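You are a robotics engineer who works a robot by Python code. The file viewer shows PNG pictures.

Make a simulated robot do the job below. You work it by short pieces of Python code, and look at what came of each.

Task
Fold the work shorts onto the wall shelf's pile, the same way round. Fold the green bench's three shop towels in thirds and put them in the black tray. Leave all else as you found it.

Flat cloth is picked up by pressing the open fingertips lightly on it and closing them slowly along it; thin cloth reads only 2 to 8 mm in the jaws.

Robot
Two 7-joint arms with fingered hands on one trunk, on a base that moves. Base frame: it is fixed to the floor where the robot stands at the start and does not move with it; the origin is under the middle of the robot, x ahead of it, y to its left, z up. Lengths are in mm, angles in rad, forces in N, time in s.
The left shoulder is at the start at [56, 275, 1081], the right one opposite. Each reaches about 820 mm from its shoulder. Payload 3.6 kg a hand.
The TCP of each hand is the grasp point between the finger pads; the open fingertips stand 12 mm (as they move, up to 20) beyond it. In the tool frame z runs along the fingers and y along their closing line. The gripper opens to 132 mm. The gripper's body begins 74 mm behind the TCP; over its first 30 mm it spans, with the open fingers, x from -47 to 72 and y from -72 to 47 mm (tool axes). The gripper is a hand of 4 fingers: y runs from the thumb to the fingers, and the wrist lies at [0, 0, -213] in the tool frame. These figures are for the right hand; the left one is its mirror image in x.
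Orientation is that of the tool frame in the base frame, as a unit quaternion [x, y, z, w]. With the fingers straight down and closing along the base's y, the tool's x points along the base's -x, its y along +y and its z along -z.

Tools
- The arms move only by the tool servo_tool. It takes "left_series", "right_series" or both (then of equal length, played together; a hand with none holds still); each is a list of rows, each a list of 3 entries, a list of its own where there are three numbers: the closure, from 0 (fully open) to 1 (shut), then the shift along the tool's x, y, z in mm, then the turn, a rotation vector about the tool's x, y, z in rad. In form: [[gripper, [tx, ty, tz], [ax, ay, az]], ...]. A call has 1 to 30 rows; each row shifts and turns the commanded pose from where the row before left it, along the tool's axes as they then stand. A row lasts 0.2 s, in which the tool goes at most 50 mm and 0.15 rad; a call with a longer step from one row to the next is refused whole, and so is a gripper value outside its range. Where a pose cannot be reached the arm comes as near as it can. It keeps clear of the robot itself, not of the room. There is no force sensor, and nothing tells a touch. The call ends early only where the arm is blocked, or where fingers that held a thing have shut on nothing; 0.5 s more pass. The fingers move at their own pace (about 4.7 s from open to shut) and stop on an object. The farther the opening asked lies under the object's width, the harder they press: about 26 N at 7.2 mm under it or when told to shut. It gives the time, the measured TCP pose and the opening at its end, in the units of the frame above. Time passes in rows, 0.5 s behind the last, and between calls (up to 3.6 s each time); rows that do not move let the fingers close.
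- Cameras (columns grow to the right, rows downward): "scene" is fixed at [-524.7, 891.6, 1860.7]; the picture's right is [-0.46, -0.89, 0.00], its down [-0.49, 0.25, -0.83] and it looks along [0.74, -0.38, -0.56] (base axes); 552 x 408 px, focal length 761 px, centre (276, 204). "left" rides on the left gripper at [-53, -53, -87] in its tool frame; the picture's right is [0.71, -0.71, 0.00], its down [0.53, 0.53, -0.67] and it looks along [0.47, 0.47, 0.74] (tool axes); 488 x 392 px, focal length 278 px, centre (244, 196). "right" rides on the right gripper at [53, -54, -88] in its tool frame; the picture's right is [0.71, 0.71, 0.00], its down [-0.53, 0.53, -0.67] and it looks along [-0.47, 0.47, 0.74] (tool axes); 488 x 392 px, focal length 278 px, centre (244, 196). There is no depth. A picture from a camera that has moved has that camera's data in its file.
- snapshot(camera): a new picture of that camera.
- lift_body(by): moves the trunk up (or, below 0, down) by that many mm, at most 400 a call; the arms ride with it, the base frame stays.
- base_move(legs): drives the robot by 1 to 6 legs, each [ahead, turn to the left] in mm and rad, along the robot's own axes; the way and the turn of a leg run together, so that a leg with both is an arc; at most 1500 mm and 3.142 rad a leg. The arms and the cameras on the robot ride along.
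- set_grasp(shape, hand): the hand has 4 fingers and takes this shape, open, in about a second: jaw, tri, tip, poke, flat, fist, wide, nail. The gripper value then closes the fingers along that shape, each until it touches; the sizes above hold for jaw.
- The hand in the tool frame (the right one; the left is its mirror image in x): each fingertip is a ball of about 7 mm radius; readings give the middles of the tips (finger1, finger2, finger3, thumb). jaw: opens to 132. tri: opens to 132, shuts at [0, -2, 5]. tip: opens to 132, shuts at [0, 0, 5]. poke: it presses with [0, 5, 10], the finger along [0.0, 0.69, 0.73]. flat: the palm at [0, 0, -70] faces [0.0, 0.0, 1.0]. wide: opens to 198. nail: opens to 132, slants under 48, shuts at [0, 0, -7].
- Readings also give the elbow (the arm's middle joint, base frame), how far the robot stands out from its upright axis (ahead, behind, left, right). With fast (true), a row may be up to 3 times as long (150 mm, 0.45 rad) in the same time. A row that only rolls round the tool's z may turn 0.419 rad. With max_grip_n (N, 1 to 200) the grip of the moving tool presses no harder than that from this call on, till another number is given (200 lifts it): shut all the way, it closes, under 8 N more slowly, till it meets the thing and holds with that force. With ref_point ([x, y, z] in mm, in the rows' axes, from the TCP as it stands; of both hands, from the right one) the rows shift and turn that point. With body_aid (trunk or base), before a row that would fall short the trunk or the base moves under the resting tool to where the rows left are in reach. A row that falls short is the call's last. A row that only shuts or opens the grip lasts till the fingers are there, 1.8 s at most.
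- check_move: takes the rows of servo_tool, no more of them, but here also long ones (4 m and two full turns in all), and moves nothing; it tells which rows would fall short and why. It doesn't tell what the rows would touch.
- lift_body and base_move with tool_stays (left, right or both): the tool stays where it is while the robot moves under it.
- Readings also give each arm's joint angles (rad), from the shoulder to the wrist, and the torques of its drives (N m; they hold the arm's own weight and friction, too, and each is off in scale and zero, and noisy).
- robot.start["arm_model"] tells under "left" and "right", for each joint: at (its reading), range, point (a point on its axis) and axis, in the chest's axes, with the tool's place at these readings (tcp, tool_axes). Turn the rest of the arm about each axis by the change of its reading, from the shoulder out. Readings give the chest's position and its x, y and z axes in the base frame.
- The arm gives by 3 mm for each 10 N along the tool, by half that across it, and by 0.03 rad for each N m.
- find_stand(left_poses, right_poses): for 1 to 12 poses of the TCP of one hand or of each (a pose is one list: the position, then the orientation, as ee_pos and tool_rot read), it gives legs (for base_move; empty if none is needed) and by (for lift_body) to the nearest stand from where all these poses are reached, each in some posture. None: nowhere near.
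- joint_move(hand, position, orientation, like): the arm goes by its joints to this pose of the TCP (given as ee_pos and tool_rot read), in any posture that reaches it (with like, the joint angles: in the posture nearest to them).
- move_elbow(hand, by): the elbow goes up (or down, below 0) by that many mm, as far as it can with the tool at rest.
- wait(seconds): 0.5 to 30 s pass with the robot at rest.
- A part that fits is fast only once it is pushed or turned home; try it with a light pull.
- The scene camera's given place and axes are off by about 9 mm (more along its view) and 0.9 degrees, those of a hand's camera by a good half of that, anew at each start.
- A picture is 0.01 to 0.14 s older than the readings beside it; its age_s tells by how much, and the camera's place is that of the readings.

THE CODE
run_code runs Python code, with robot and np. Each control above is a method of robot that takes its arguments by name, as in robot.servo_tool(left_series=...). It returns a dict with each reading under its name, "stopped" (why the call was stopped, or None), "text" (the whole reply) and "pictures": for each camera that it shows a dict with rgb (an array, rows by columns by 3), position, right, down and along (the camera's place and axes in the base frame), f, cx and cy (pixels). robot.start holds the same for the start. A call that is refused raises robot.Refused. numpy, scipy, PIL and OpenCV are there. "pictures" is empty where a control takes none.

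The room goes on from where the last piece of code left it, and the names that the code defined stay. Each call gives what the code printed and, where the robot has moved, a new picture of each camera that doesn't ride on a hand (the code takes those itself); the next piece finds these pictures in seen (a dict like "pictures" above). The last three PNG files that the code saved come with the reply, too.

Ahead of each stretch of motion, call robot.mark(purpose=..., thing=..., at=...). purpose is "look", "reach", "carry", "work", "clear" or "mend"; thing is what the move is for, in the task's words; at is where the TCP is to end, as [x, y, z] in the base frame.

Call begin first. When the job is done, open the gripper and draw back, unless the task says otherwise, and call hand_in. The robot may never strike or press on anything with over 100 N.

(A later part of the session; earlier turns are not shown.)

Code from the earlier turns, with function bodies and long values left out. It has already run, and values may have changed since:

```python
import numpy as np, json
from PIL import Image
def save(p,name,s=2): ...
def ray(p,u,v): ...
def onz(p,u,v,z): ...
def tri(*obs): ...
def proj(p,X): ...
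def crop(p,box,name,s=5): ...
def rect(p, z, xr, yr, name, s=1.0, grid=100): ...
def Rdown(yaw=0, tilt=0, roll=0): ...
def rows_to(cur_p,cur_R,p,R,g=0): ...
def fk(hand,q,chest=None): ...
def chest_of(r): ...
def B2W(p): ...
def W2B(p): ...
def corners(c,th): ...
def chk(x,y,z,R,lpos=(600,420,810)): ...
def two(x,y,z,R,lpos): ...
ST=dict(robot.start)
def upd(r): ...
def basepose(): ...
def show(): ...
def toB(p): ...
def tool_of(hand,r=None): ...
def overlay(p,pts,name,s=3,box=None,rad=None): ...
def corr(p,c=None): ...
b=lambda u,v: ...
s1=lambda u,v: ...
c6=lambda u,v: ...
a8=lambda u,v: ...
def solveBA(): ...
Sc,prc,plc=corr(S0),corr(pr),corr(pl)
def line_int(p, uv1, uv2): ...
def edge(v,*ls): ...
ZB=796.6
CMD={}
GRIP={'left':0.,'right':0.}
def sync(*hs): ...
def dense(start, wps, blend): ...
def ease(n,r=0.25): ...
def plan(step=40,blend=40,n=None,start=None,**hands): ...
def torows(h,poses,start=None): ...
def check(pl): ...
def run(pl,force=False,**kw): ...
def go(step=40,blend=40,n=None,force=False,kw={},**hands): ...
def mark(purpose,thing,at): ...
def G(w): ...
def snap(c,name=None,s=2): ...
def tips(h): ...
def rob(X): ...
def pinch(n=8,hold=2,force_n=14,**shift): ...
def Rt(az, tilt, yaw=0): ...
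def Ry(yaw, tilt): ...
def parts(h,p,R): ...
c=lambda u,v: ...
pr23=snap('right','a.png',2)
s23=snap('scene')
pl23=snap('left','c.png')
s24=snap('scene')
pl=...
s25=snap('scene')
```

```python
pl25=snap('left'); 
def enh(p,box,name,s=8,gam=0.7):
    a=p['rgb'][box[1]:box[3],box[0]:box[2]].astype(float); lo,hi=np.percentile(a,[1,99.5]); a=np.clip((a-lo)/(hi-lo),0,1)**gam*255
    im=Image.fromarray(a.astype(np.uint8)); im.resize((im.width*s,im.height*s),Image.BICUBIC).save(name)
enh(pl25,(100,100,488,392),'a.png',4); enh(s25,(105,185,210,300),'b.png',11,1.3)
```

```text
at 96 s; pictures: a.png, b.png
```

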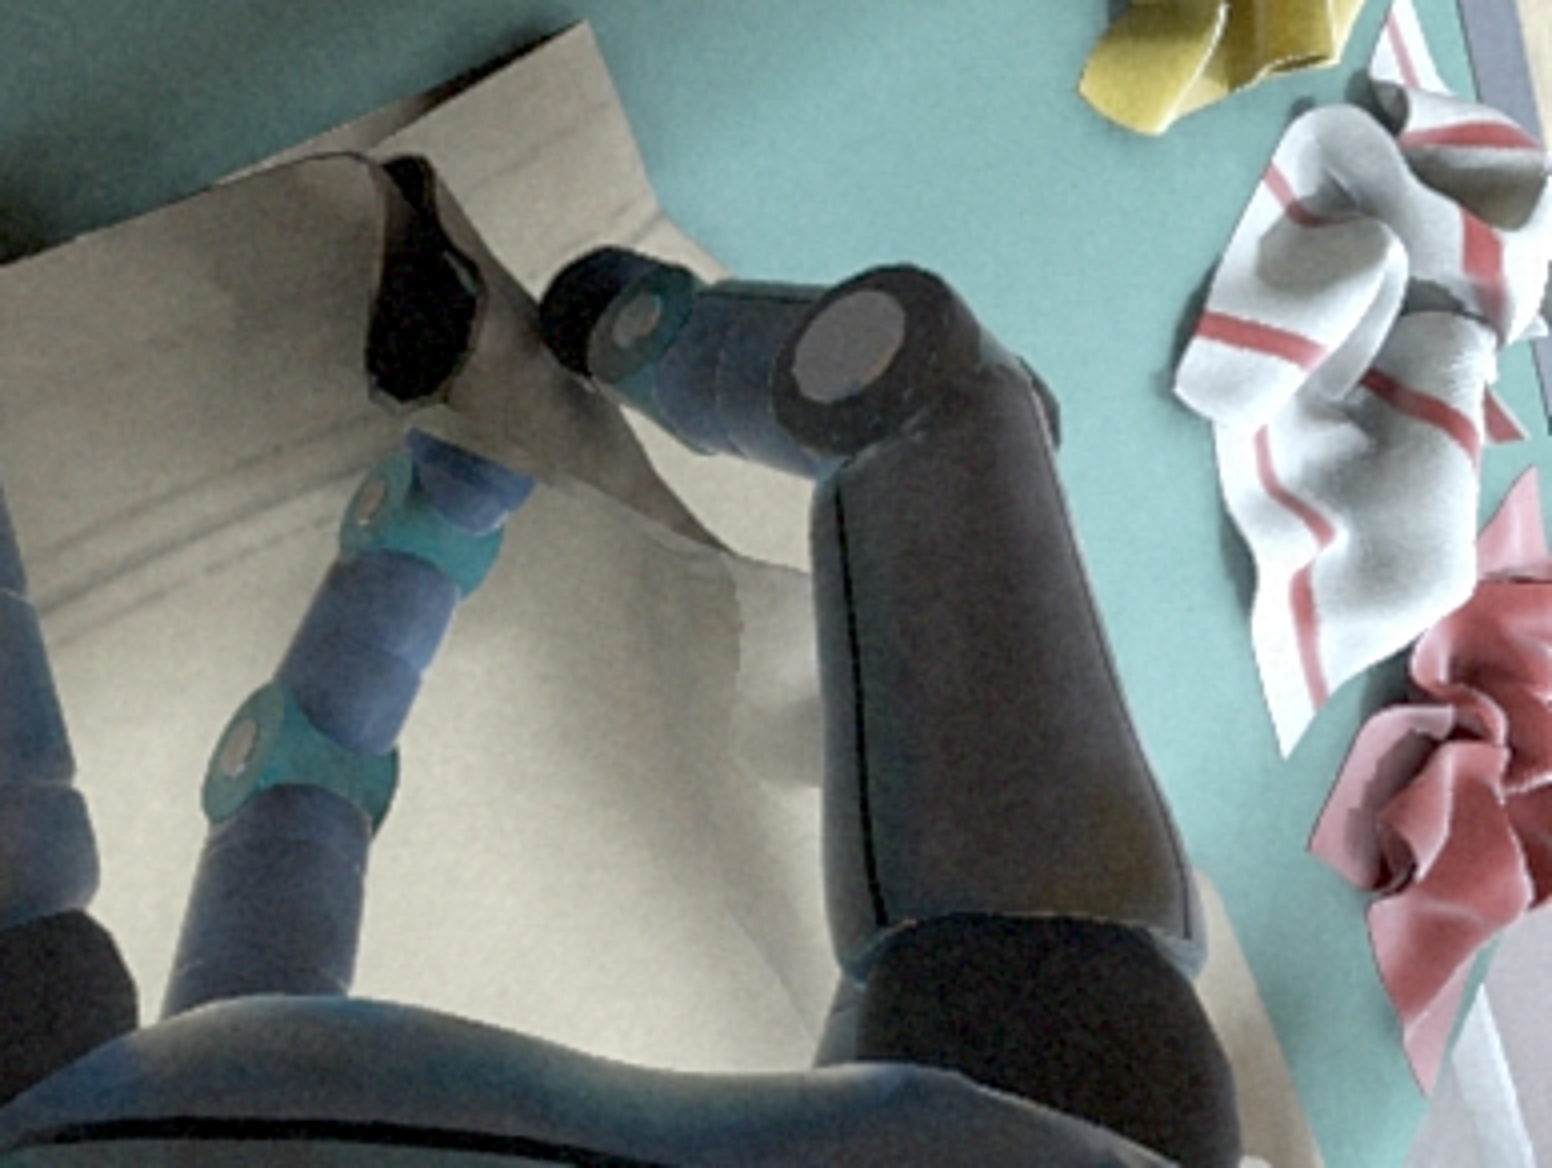

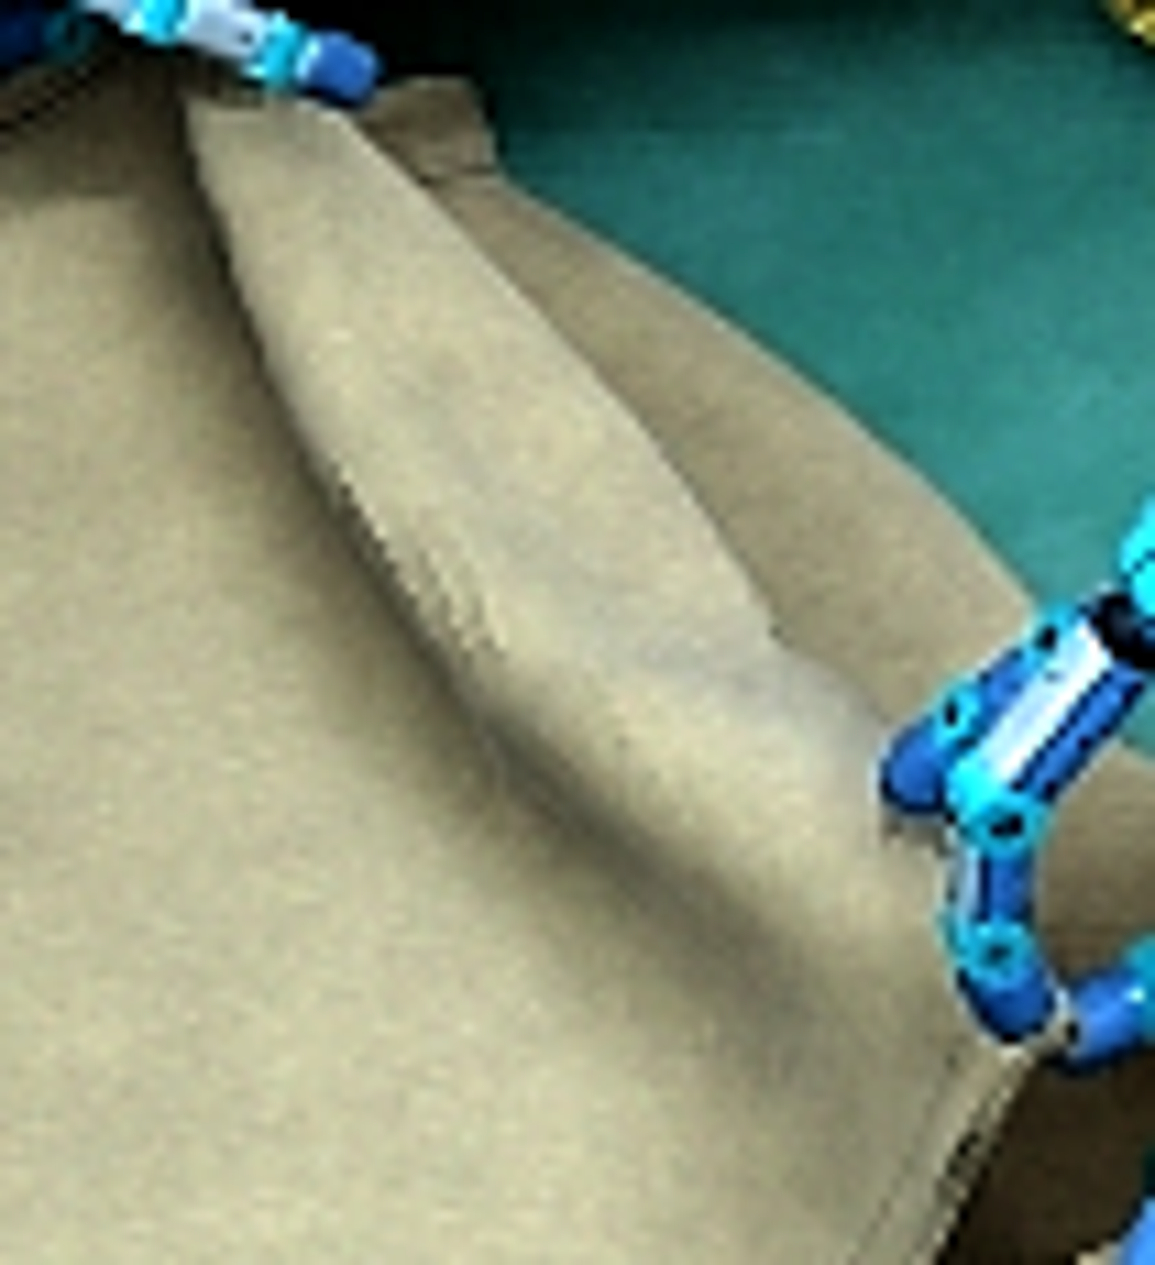

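```python
mark('work','work shorts',[502,447,843])
pl=plan(left=[([502,462,860],Ry(0.45,0.86)),([502,447,843],Ry(0.45,0.85))],
        right=[([53,378,860],Ry(0,-0.55)),([52,362,826],Ry(0,-0.4))],step=20,blend=10)
run(pl)
s26=snap('scene'); crop(s26,(0,135,270,335),'b.png',6); pr26=snap('right','a.png',2)
```

```text
left at [502.  446.8 843.4] err [ 0.  -0.2  0.4] rot 0.007 w 11.5
right at [ 52.4 361.1 826.2] err [ 0.4 -0.9  0.2] rot 0.006 w 11.2
at 98 s; pictures: scene, b.png, a.png
```

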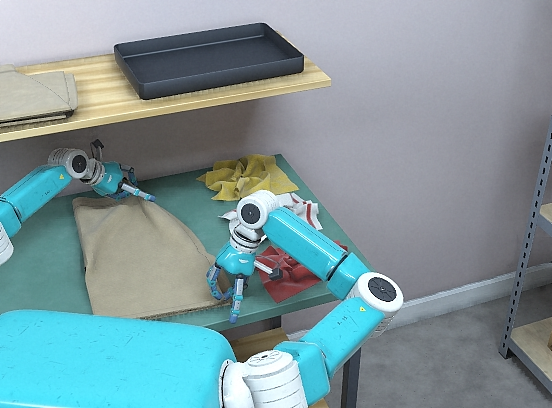

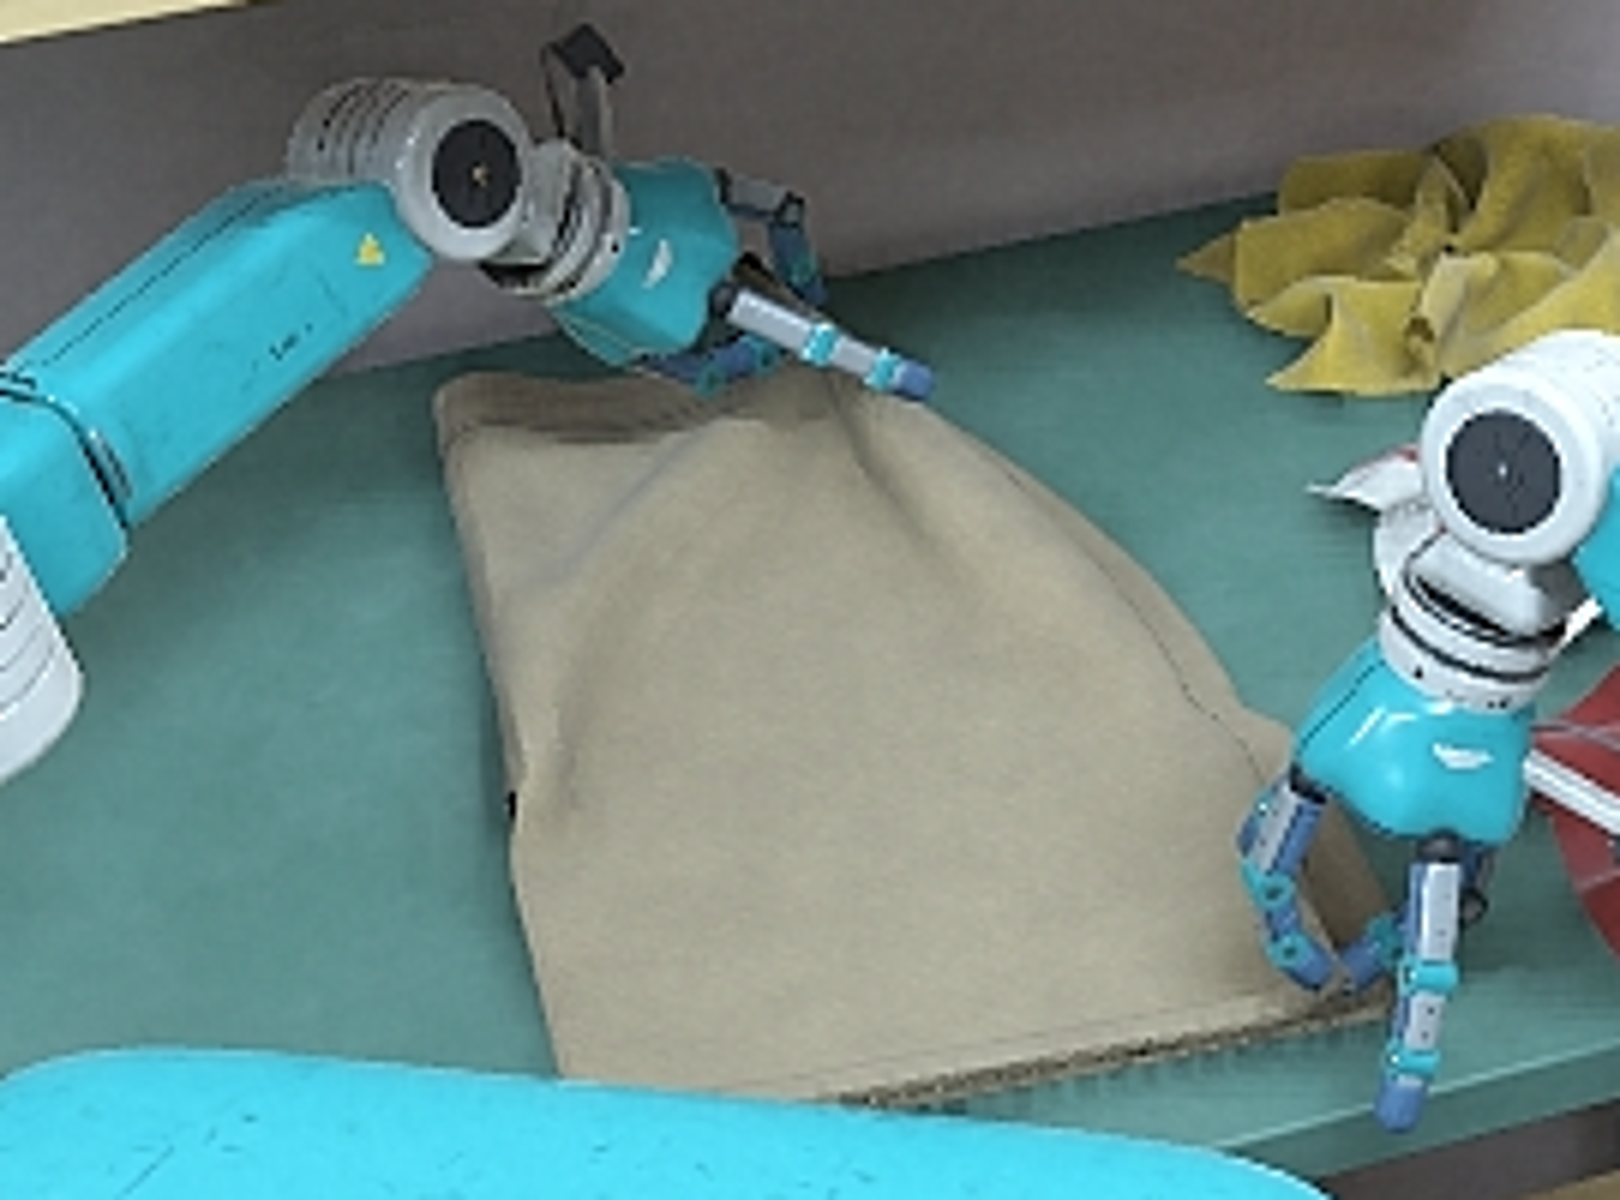

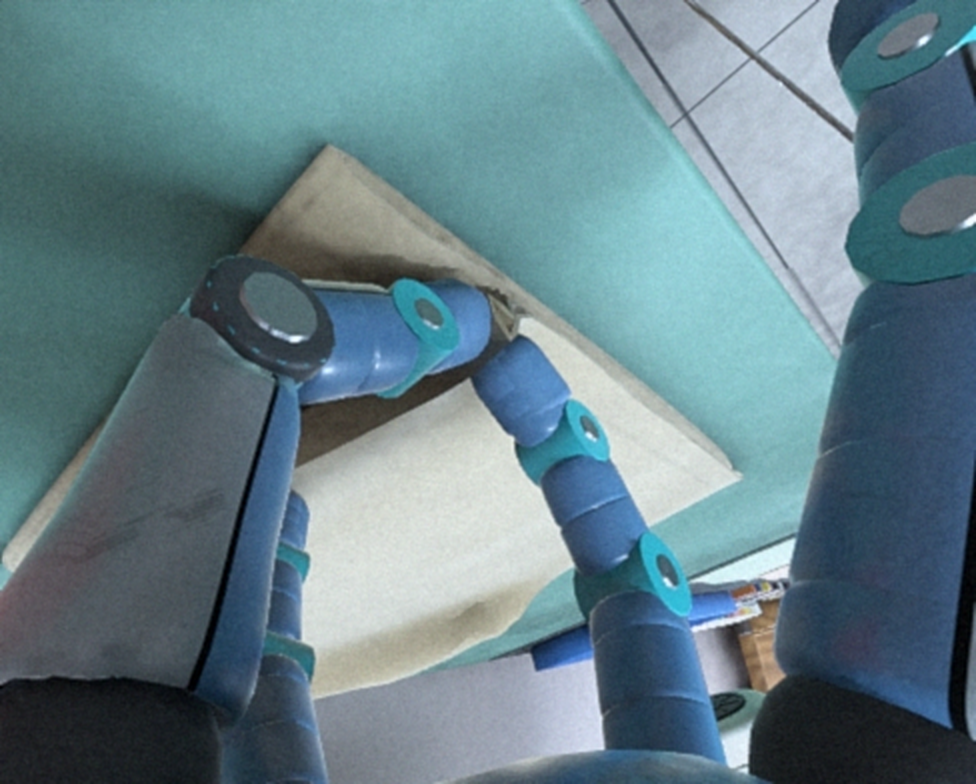

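```python
mark('clear','work shorts',[490,440,895])
(pL,RL),(pR,RR)=CMD['left'],CMD['right']
pl={'left':[(pL+d,R,G(w)) for d,R,w in [([0,0,0],RL,10),([0,0,1],RL,18),([0,0,3],RL,24),([-1,-1,6],RL,30),([-3,-4,14],Ry(0.45,0.88),34),([-6,-8,28],Ry(0.45,0.92),36),([-10,-8,45],Ry(0.47,0.94),38)]],
    'right':[(pR+d,R,G(w)) for d,R,w in [([-1,-7,0],RR,0),([-2,-12,0],RR,8),([-2,-13,2],RR,16),([-2,-15,5],RR,24),([-2,-20,10],RR,30),([-2,-28,22],RR,36),([0,-32,45],RR,42)]]}
run(pl)
mark('reach','work shorts',[262,600,866])
pl=plan(left=[([440,480,895],Ry(0.7,0.7)),([262,600,866],Ry(np.pi/2-0.1,0),G(60))],right=[([70,335,895],),([190,370,880],Ry(np.pi/2-0.1,0),G(60))],step=42,blend=50)
print(check(pl)); print(max(parts('left',p,R)['wrist'][2] for p,R,g in pl['left']))
run(pl); show()
s27=snap('scene'); rect(s27,ZB+8,(-50,650),(250,750),'a.png',2); pl27=snap('left','b.png'); pr27=snap('right','c.png')
```

```text
left at [492.4 438.8 887.6] err [ 0.4 -0.2 -0.4] rot 0.003 w 38.4
right at [ 52.3 328.1 871.4] err [ 0.3 -1.9  0.4] rot 0.003 w 39.5
every row is in reach
1083.0
left at [261.9 600.4 865.9] err [-0.1  0.4 -0.1] rot 0.005 w 59.1
right at [190.3 369.1 880.2] err [ 0.3 -0.9  0.2] rot 0.005 w 57.1
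t 103.2 base [-2.75294e+02  6.81209e+02 -5.16000e-01] chest [-247.  665.  956.] travel [-234.0, 442.0]
left [261.9 600.4 865.9] w 59.1 q [1.784, 0.998, -1.265, 1.641, -1.332, 1.662, 1.463] sh [-74. 883. 975.] elb [ 230.  886. 1049.] wr [ 262.  600. 1081.]
right [190.3 369.1 880.2] w 57.1 q [1.857, 0.445, -1.133, 1.044, 1.634, -1.785, -2.552] sh [-346.  405.  976.] elb [ -72.  263. 1031.] wr [ 189.  369. 1095.]
at 103 s; pictures: scene, a.png, b.png, c.png
```

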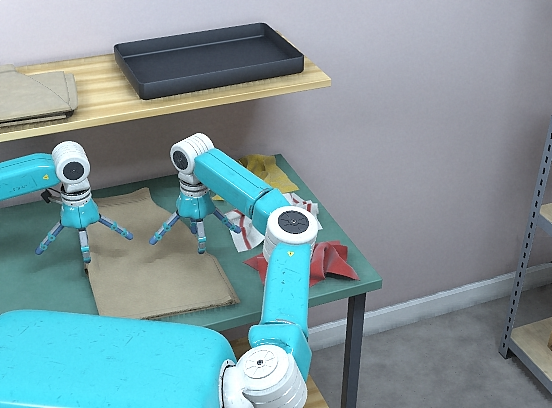

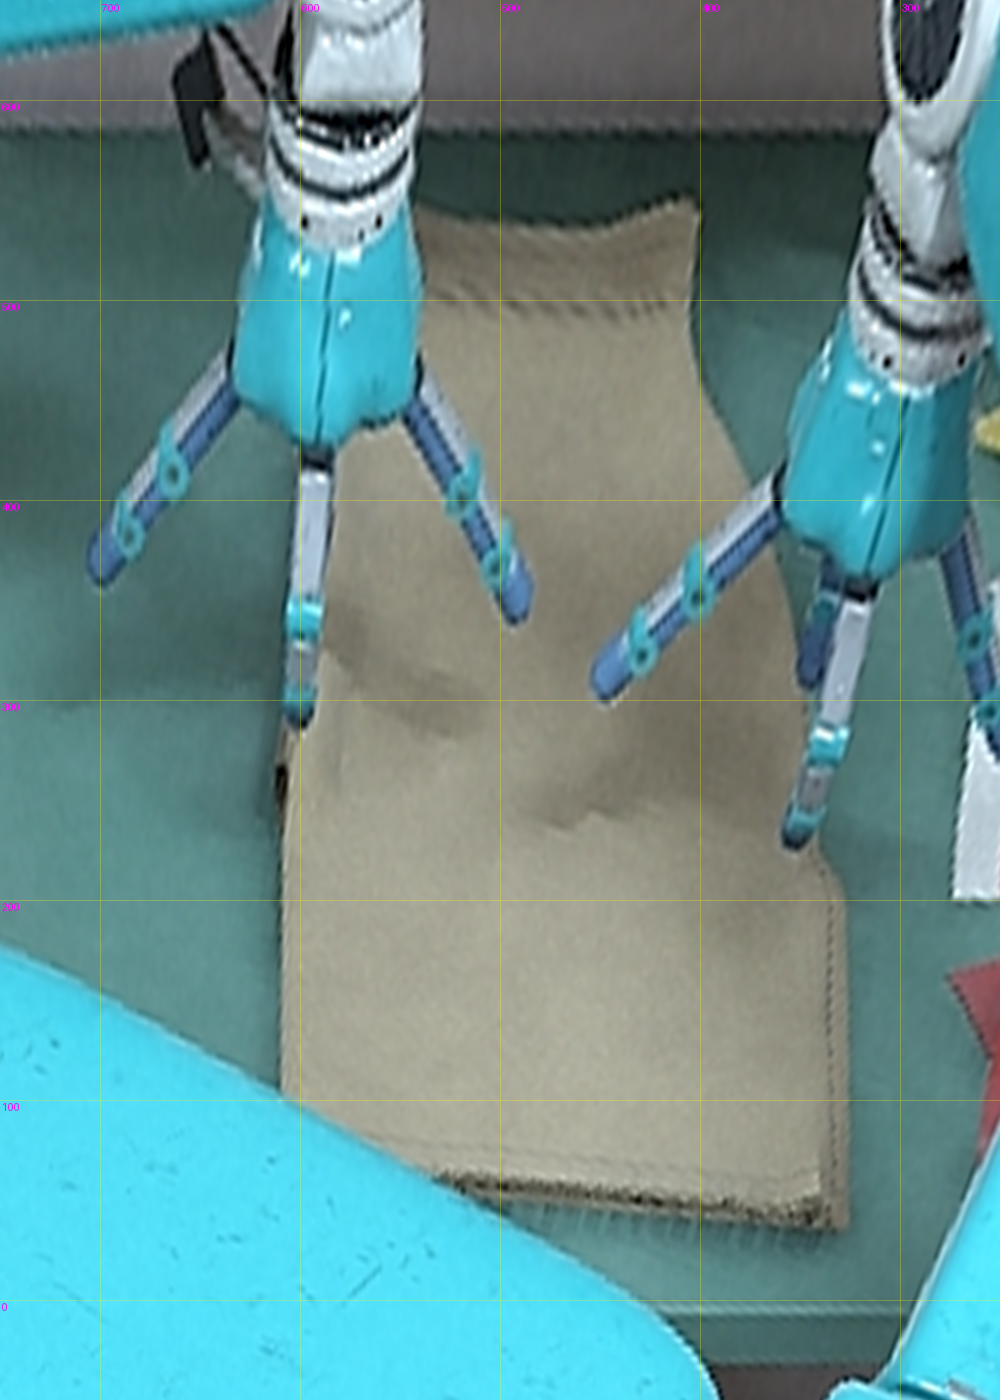

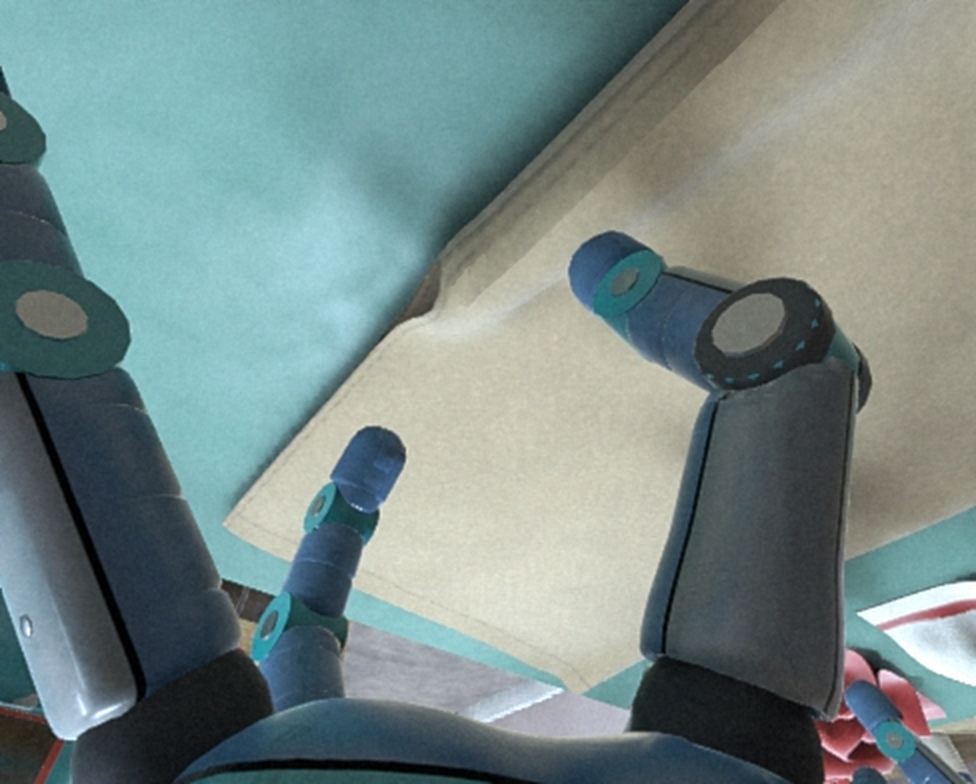

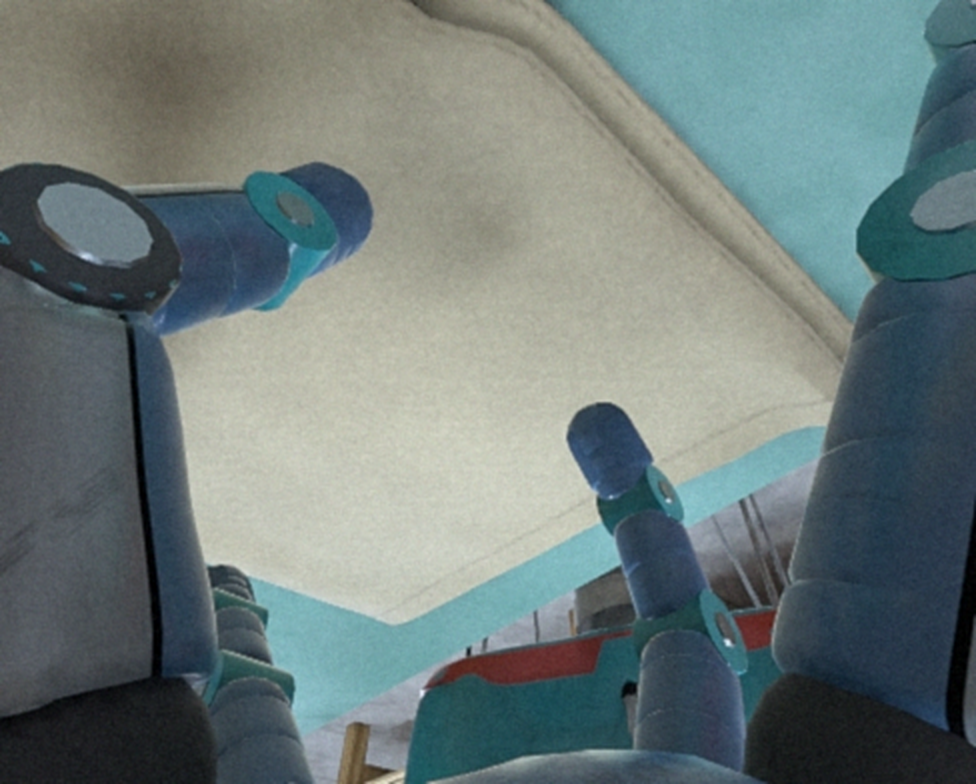

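```python
rect(pl27,ZB+10,(0,400),(300,700),'a.png',2.5,grid=50)
rect(pr27,ZB+8,(0,400),(300,700),'b.png',2.5,grid=50)
rect(prc,1181,(250,650),(500,950),'c.png',2.5,grid=50)
print(tri((Sc,*a8(128,255)),(prc,*c6(357,690))), tri((Sc,*a8(95,192)),(prc,*c6(295,745))))
```

```text
(array([ 523.2,  665.4, 1180.7]), [0.7, 0.7]) (array([ 566.3,  669.6, 1181.4]), [0.3, 0.3])
at 103 s; pictures: a.png, b.png, c.png
```

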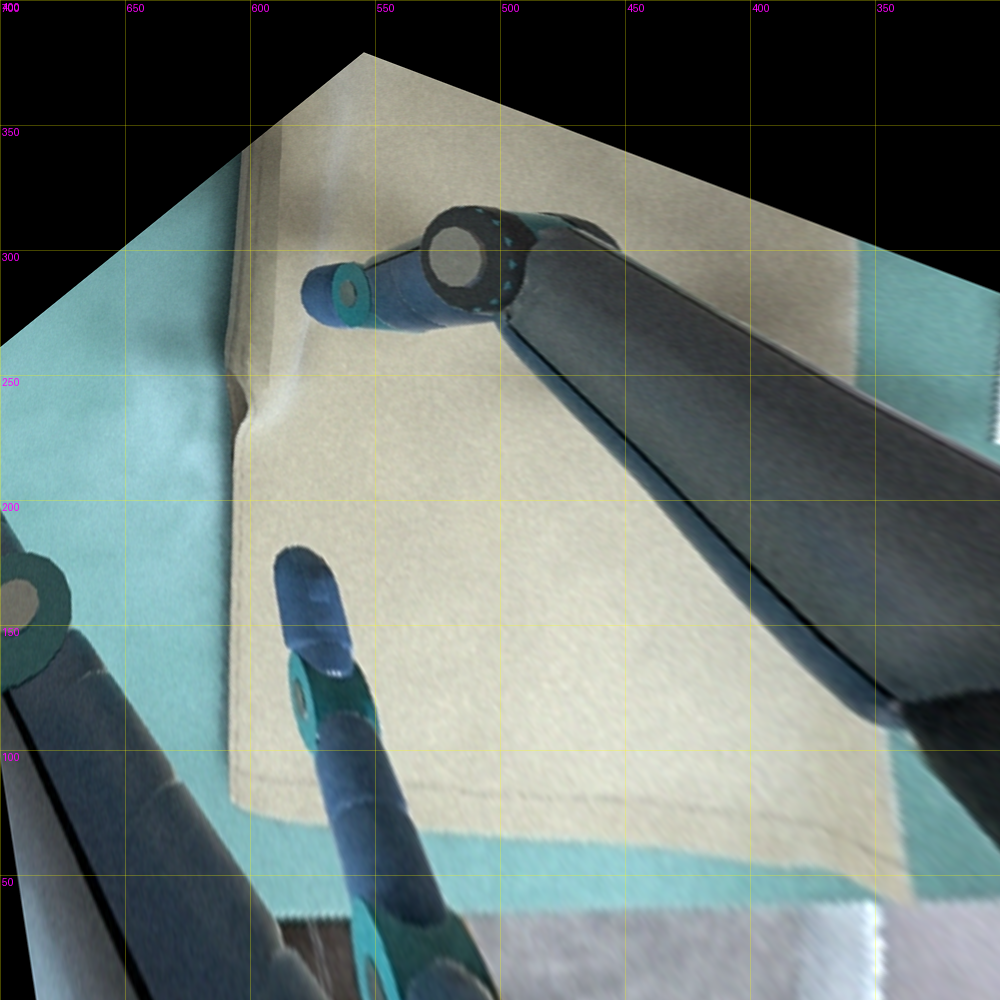

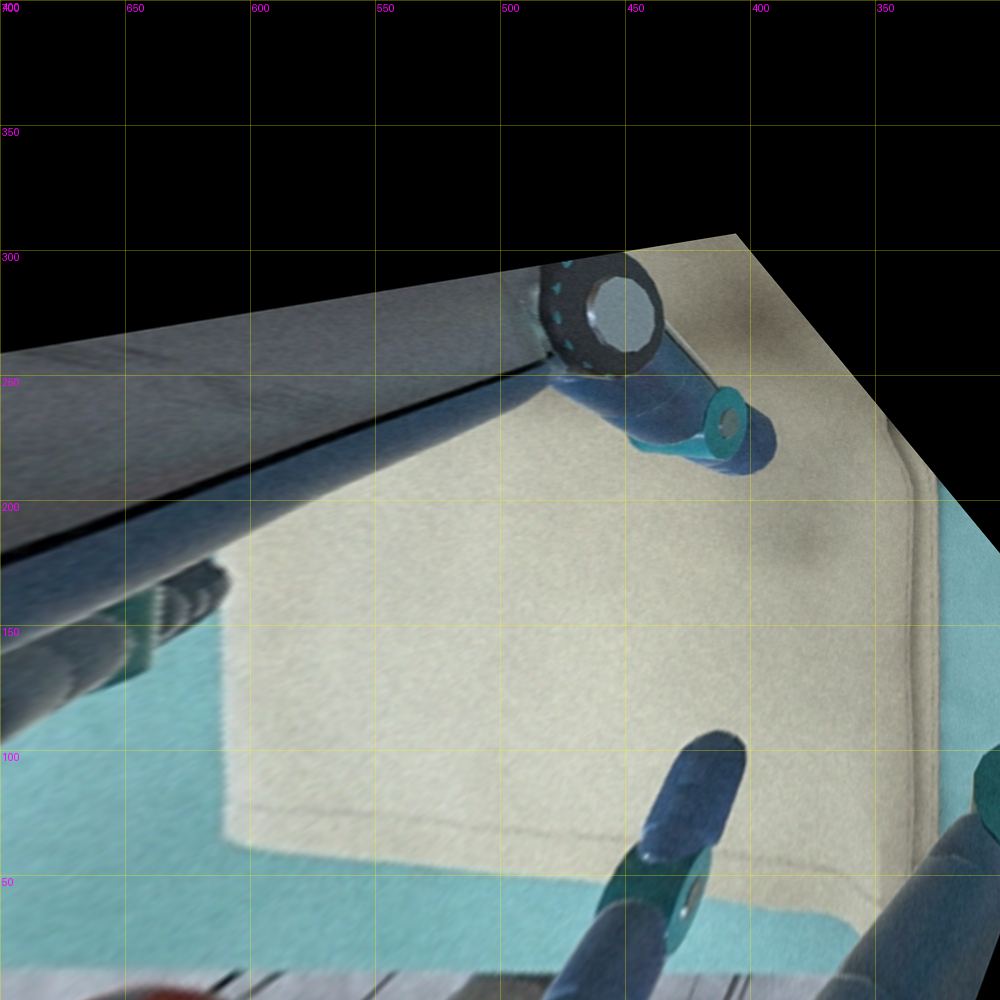

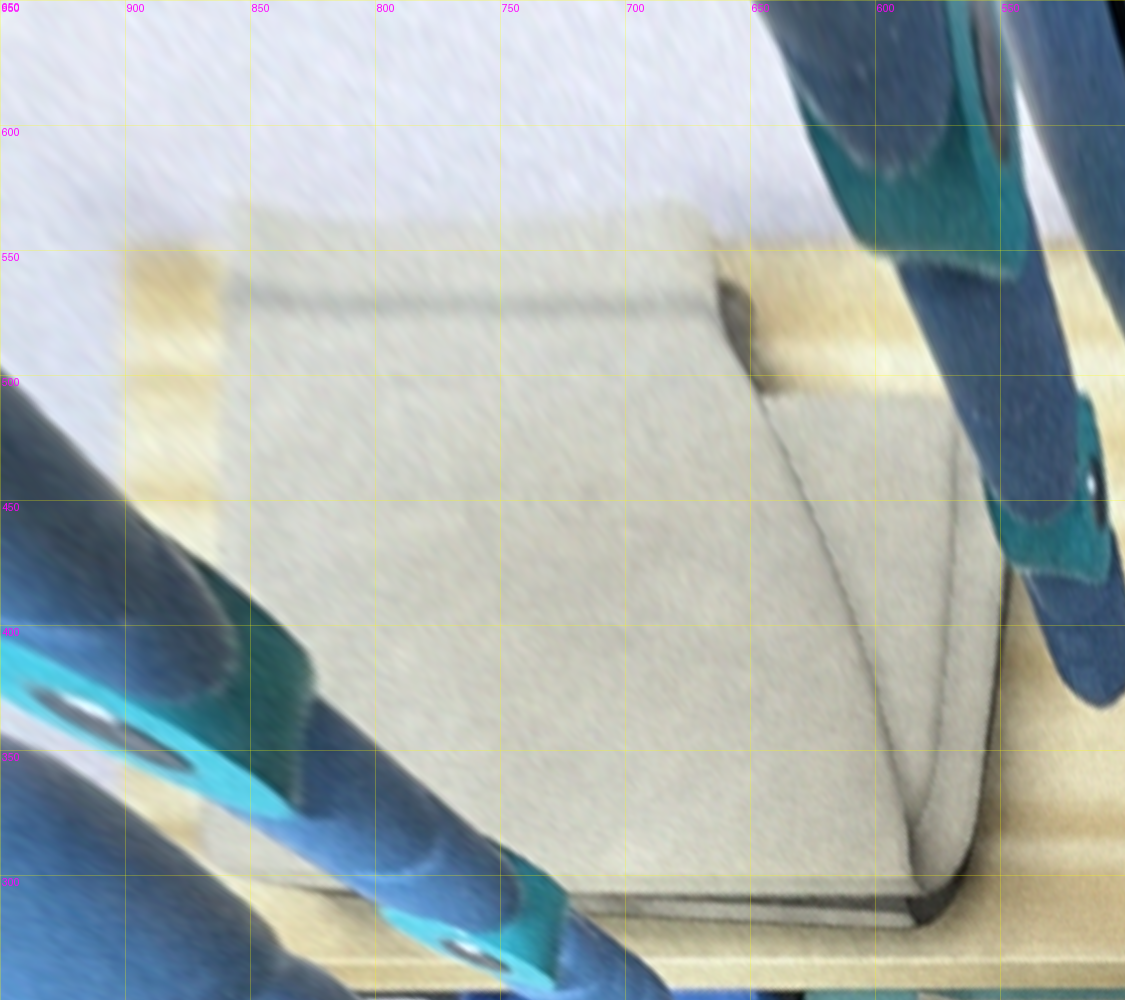

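```python
u,v,h=basepose()
mark('reach','work shorts',[269,582,866])
upd(robot.base_move(legs=[[48,-0.05-h]],tool_stays='both')); sync(); show()
Y=np.pi/2-0.1
pl=plan(left=[([269,582,850],Ry(Y,0)),([269,582,816],)],right=[([247,366,850],Ry(Y,0)),([247,366,816],)],step=22,blend=15)
print(check(pl))
```

```text
t 107.7 base [-2.29496e+02  6.40360e+02 -5.10000e-02] chest [-197.  637.  957.] travel [-234.0, 441.0]
left [263.6 602.  865.8] w 59.1 q [1.923, 0.428, -1.264, 1.265, -1.365, 1.665, 1.211] sh [-142.  909.  978.] elb [ 162.  871. 1047.] wr [ 264.  602. 1080.]
right [192.6 370.1 880.2] w 57.1 q [1.607, 1.216, -1.002, 1.967, 1.836, -1.772, -1.946] sh [-169.  359.  972.] elb [  40.  133. 1030.] wr [ 192.  370. 1095.]
every row is in reach
at 108 s; pictures: scene
```

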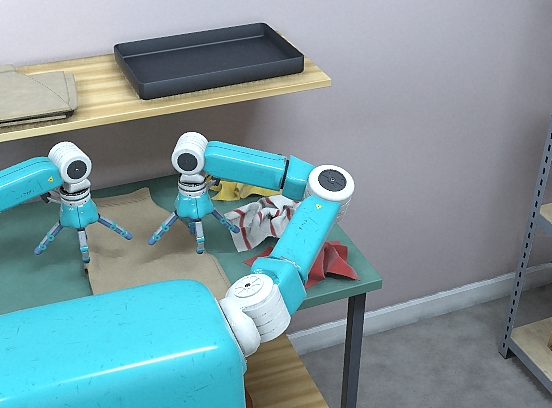

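```python
pl=plan(left=[([269,582,850],Ry(Y,0)),([269,582,818],)],right=[([247,366,850],Ry(Y,0)),([247,366,818],)],step=22,blend=15)
pl['left']+=[(np.array([269,582,z]),Ry(Y,0),GRIP['left']) for z in (814,811)]
pl['right']+=[(np.array([247,366,z]),Ry(Y,0),GRIP['right']) for z in (814,811)]
run(pl); print(ST['left_fingertips'],ST['right_fingertips'])
pl28=snap('left','b.png'); pr28=snap('right','c.png')
```

```text
left at [268.9 582.8 812.8] err [-0.1  0.8  1.8] rot 0.003 w 59.4
right at [247.  366.5 815.9] err [-0.   0.5  4.9] rot 0.007 w 61.6
[[-95.7, -0.3, -8.9], [-0.3, 35.5, 5.4], [96.8, -0.1, -9.3], [0.9, -35.9, 4.8]] [[89.7, -0.3, -4.5], [-0.3, 35.9, 4.0], [-96.5, -0.2, -10.2], [-0.7, -37.7, 5.0]]
at 110 s; pictures: scene, b.png, c.png
```

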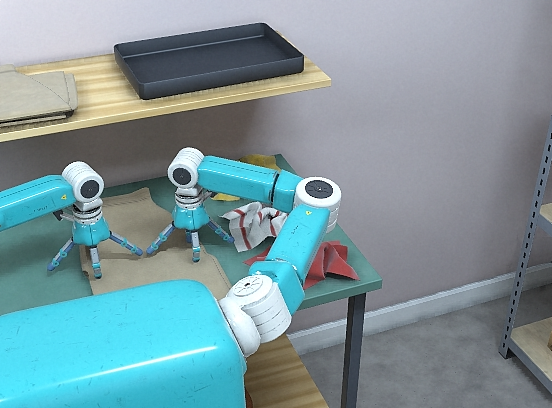

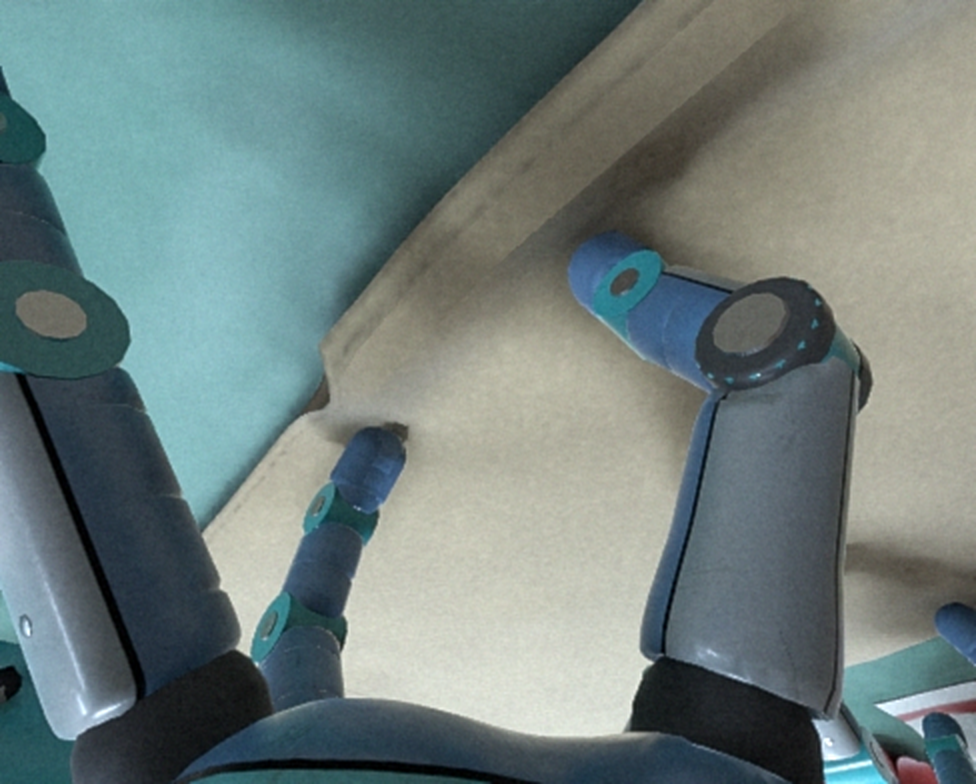

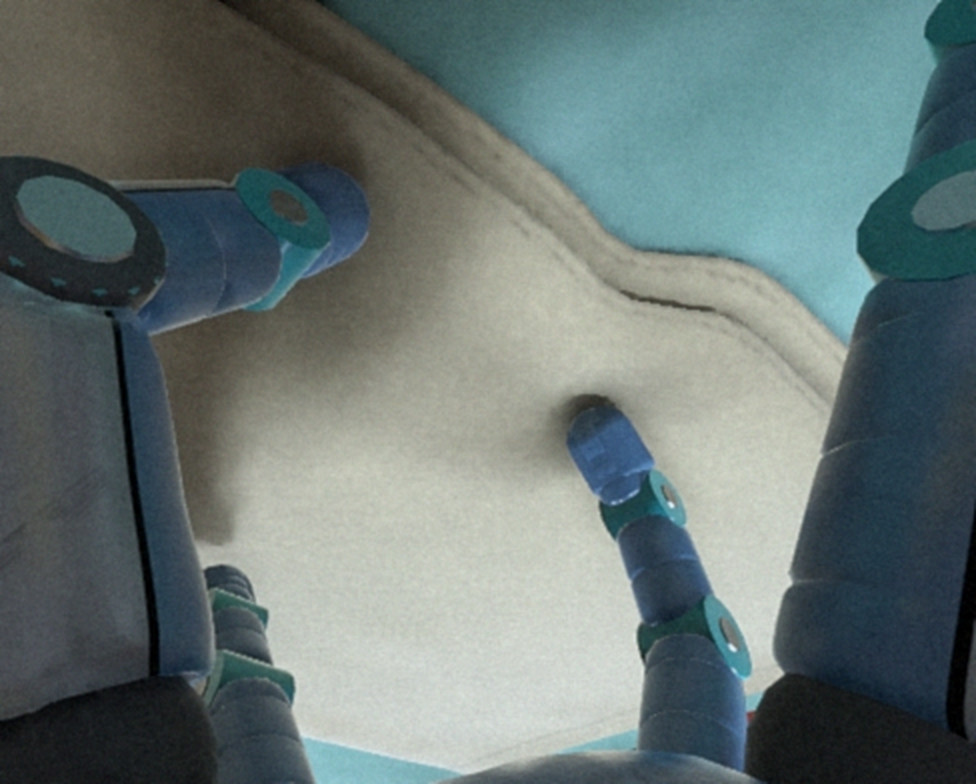

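```python
go(left=[([269,582,809.5],)],right=[([247,366,812],)],n=1)
mark('work','work shorts',[269,582,812])
pinch(n=12,hold=3,force_n=18,left=[0,0,1],right=[0,0,1]); print(ST['left_fingertips'],ST['right_fingertips'])
pl29=snap('left','b.png'); pr29=snap('right','c.png'); s29=snap('scene'); crop(s29,(0,135,270,335),'a.png',6)
```

```text
left at [269.2 582.7 812.3] err [0.2 0.7 2.8] rot 0.003 w 60.8
right at [248.2 366.9 814.9] err [1.2 0.9 2.9] rot 0.006 w 50.4
left at [268.5 582.4 810.7] err [-0.5  0.4  0.2] rot 0.002 w 11.5
right at [247.  366.2 815.9] err [0.  0.2 2.9] rot 0.006 w 14.0
[[-75.7, 0.3, 4.3], [0.1, 5.2, 1.1], [76.6, 0.4, 3.2], [-0.4, -6.5, 2.3]] [[75.2, -0.1, 3.3], [0.3, 6.7, 1.2], [-76.8, -0.2, 4.8], [0.7, -9.6, 3.0]]
at 118 s; pictures: scene, b.png, c.png, a.png
```

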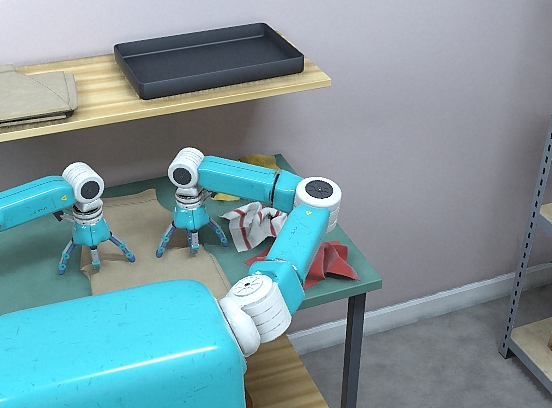

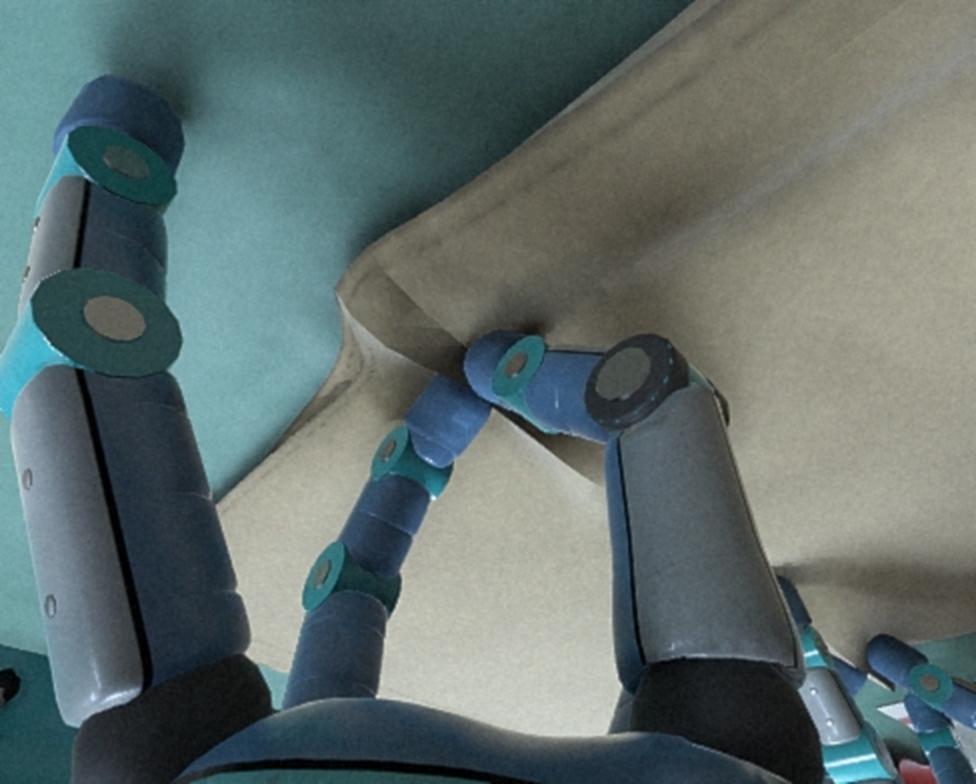

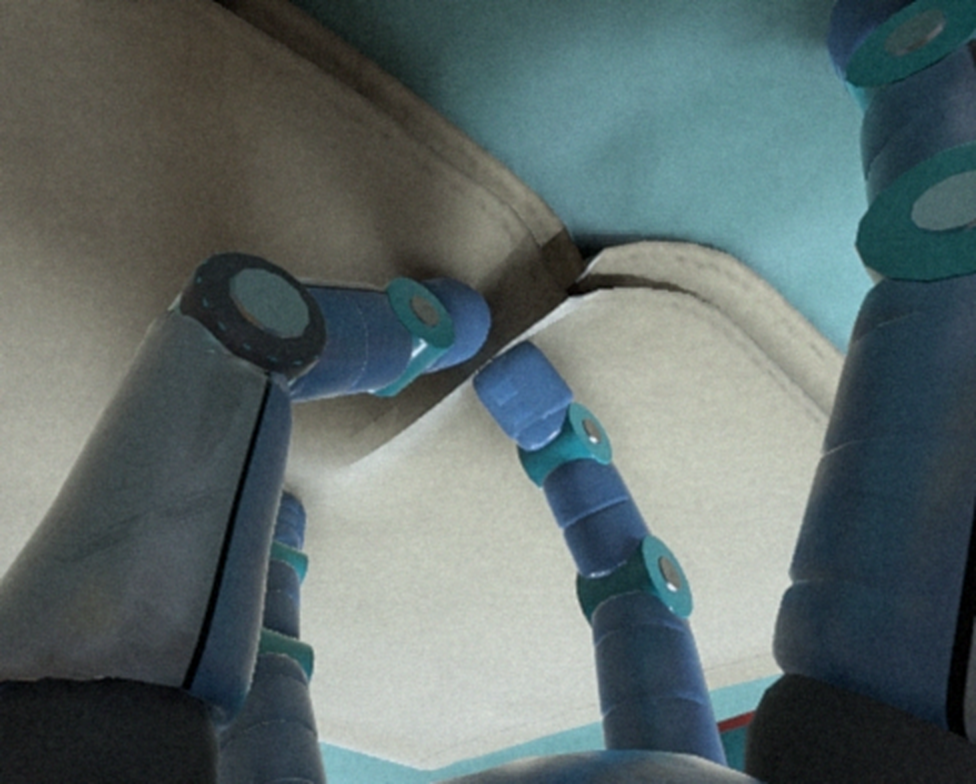

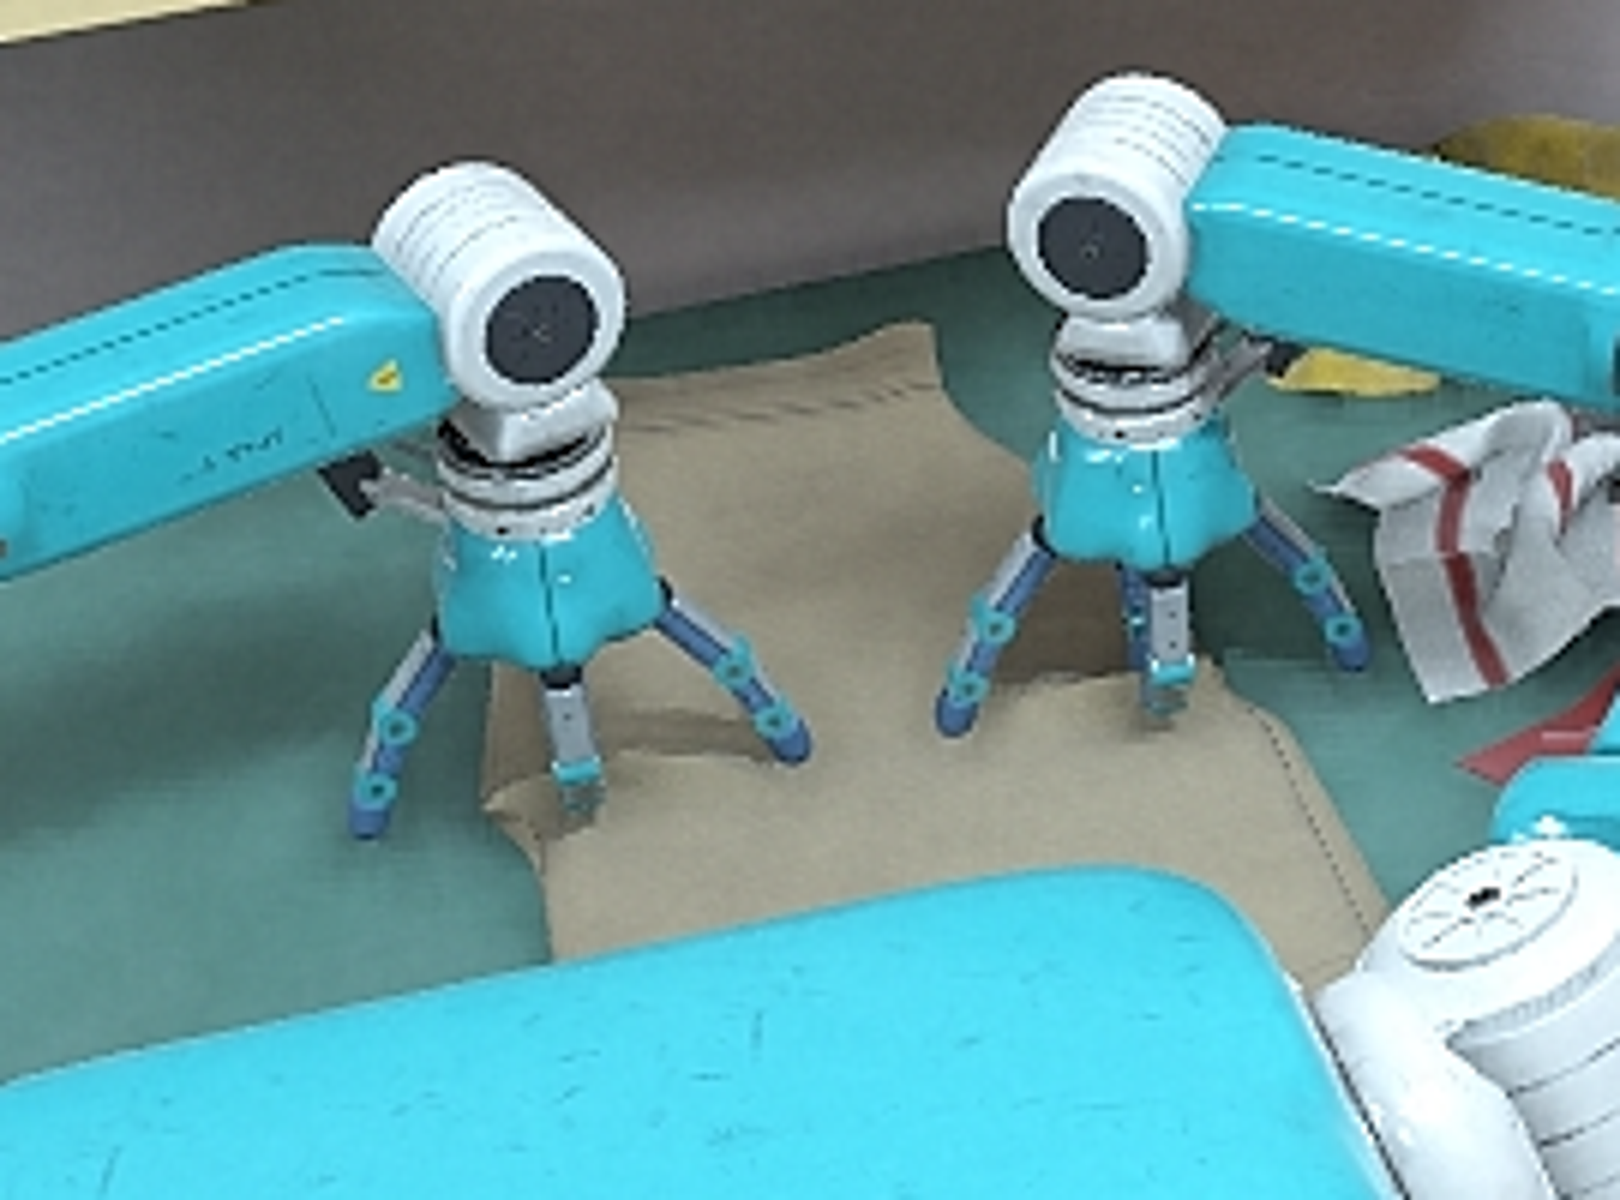

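```python
mark('work','work shorts',[255,583,862])
go(left=[([255,583,862],)],right=[([235,367,865],)],step=16); print(ST['left_fingertips'],ST['right_fingertips'])
pl30=snap('left','b.png'); pr30=snap('right','c.png'); s30=snap('scene'); crop(s30,(0,135,270,335),'a.png',6)
```

```text
left at [254.9 582.9 862.8] err [-0.1 -0.1  0.8] rot 0.005 w 11.5
right at [235.3 366.8 865.5] err [ 0.3 -0.2  0.5] rot 0.005 w 12.9
[[-75.7, 0.3, 4.3], [0.4, 4.0, 0.8], [76.0, 0.7, 4.0], [-0.4, -6.5, 2.3]] [[75.2, -0.1, 3.3], [0.3, 6.7, 1.2], [-76.3, 0.1, 4.1], [0.7, -9.6, 3.0]]
at 119 s; pictures: scene, b.png, c.png, a.png
```

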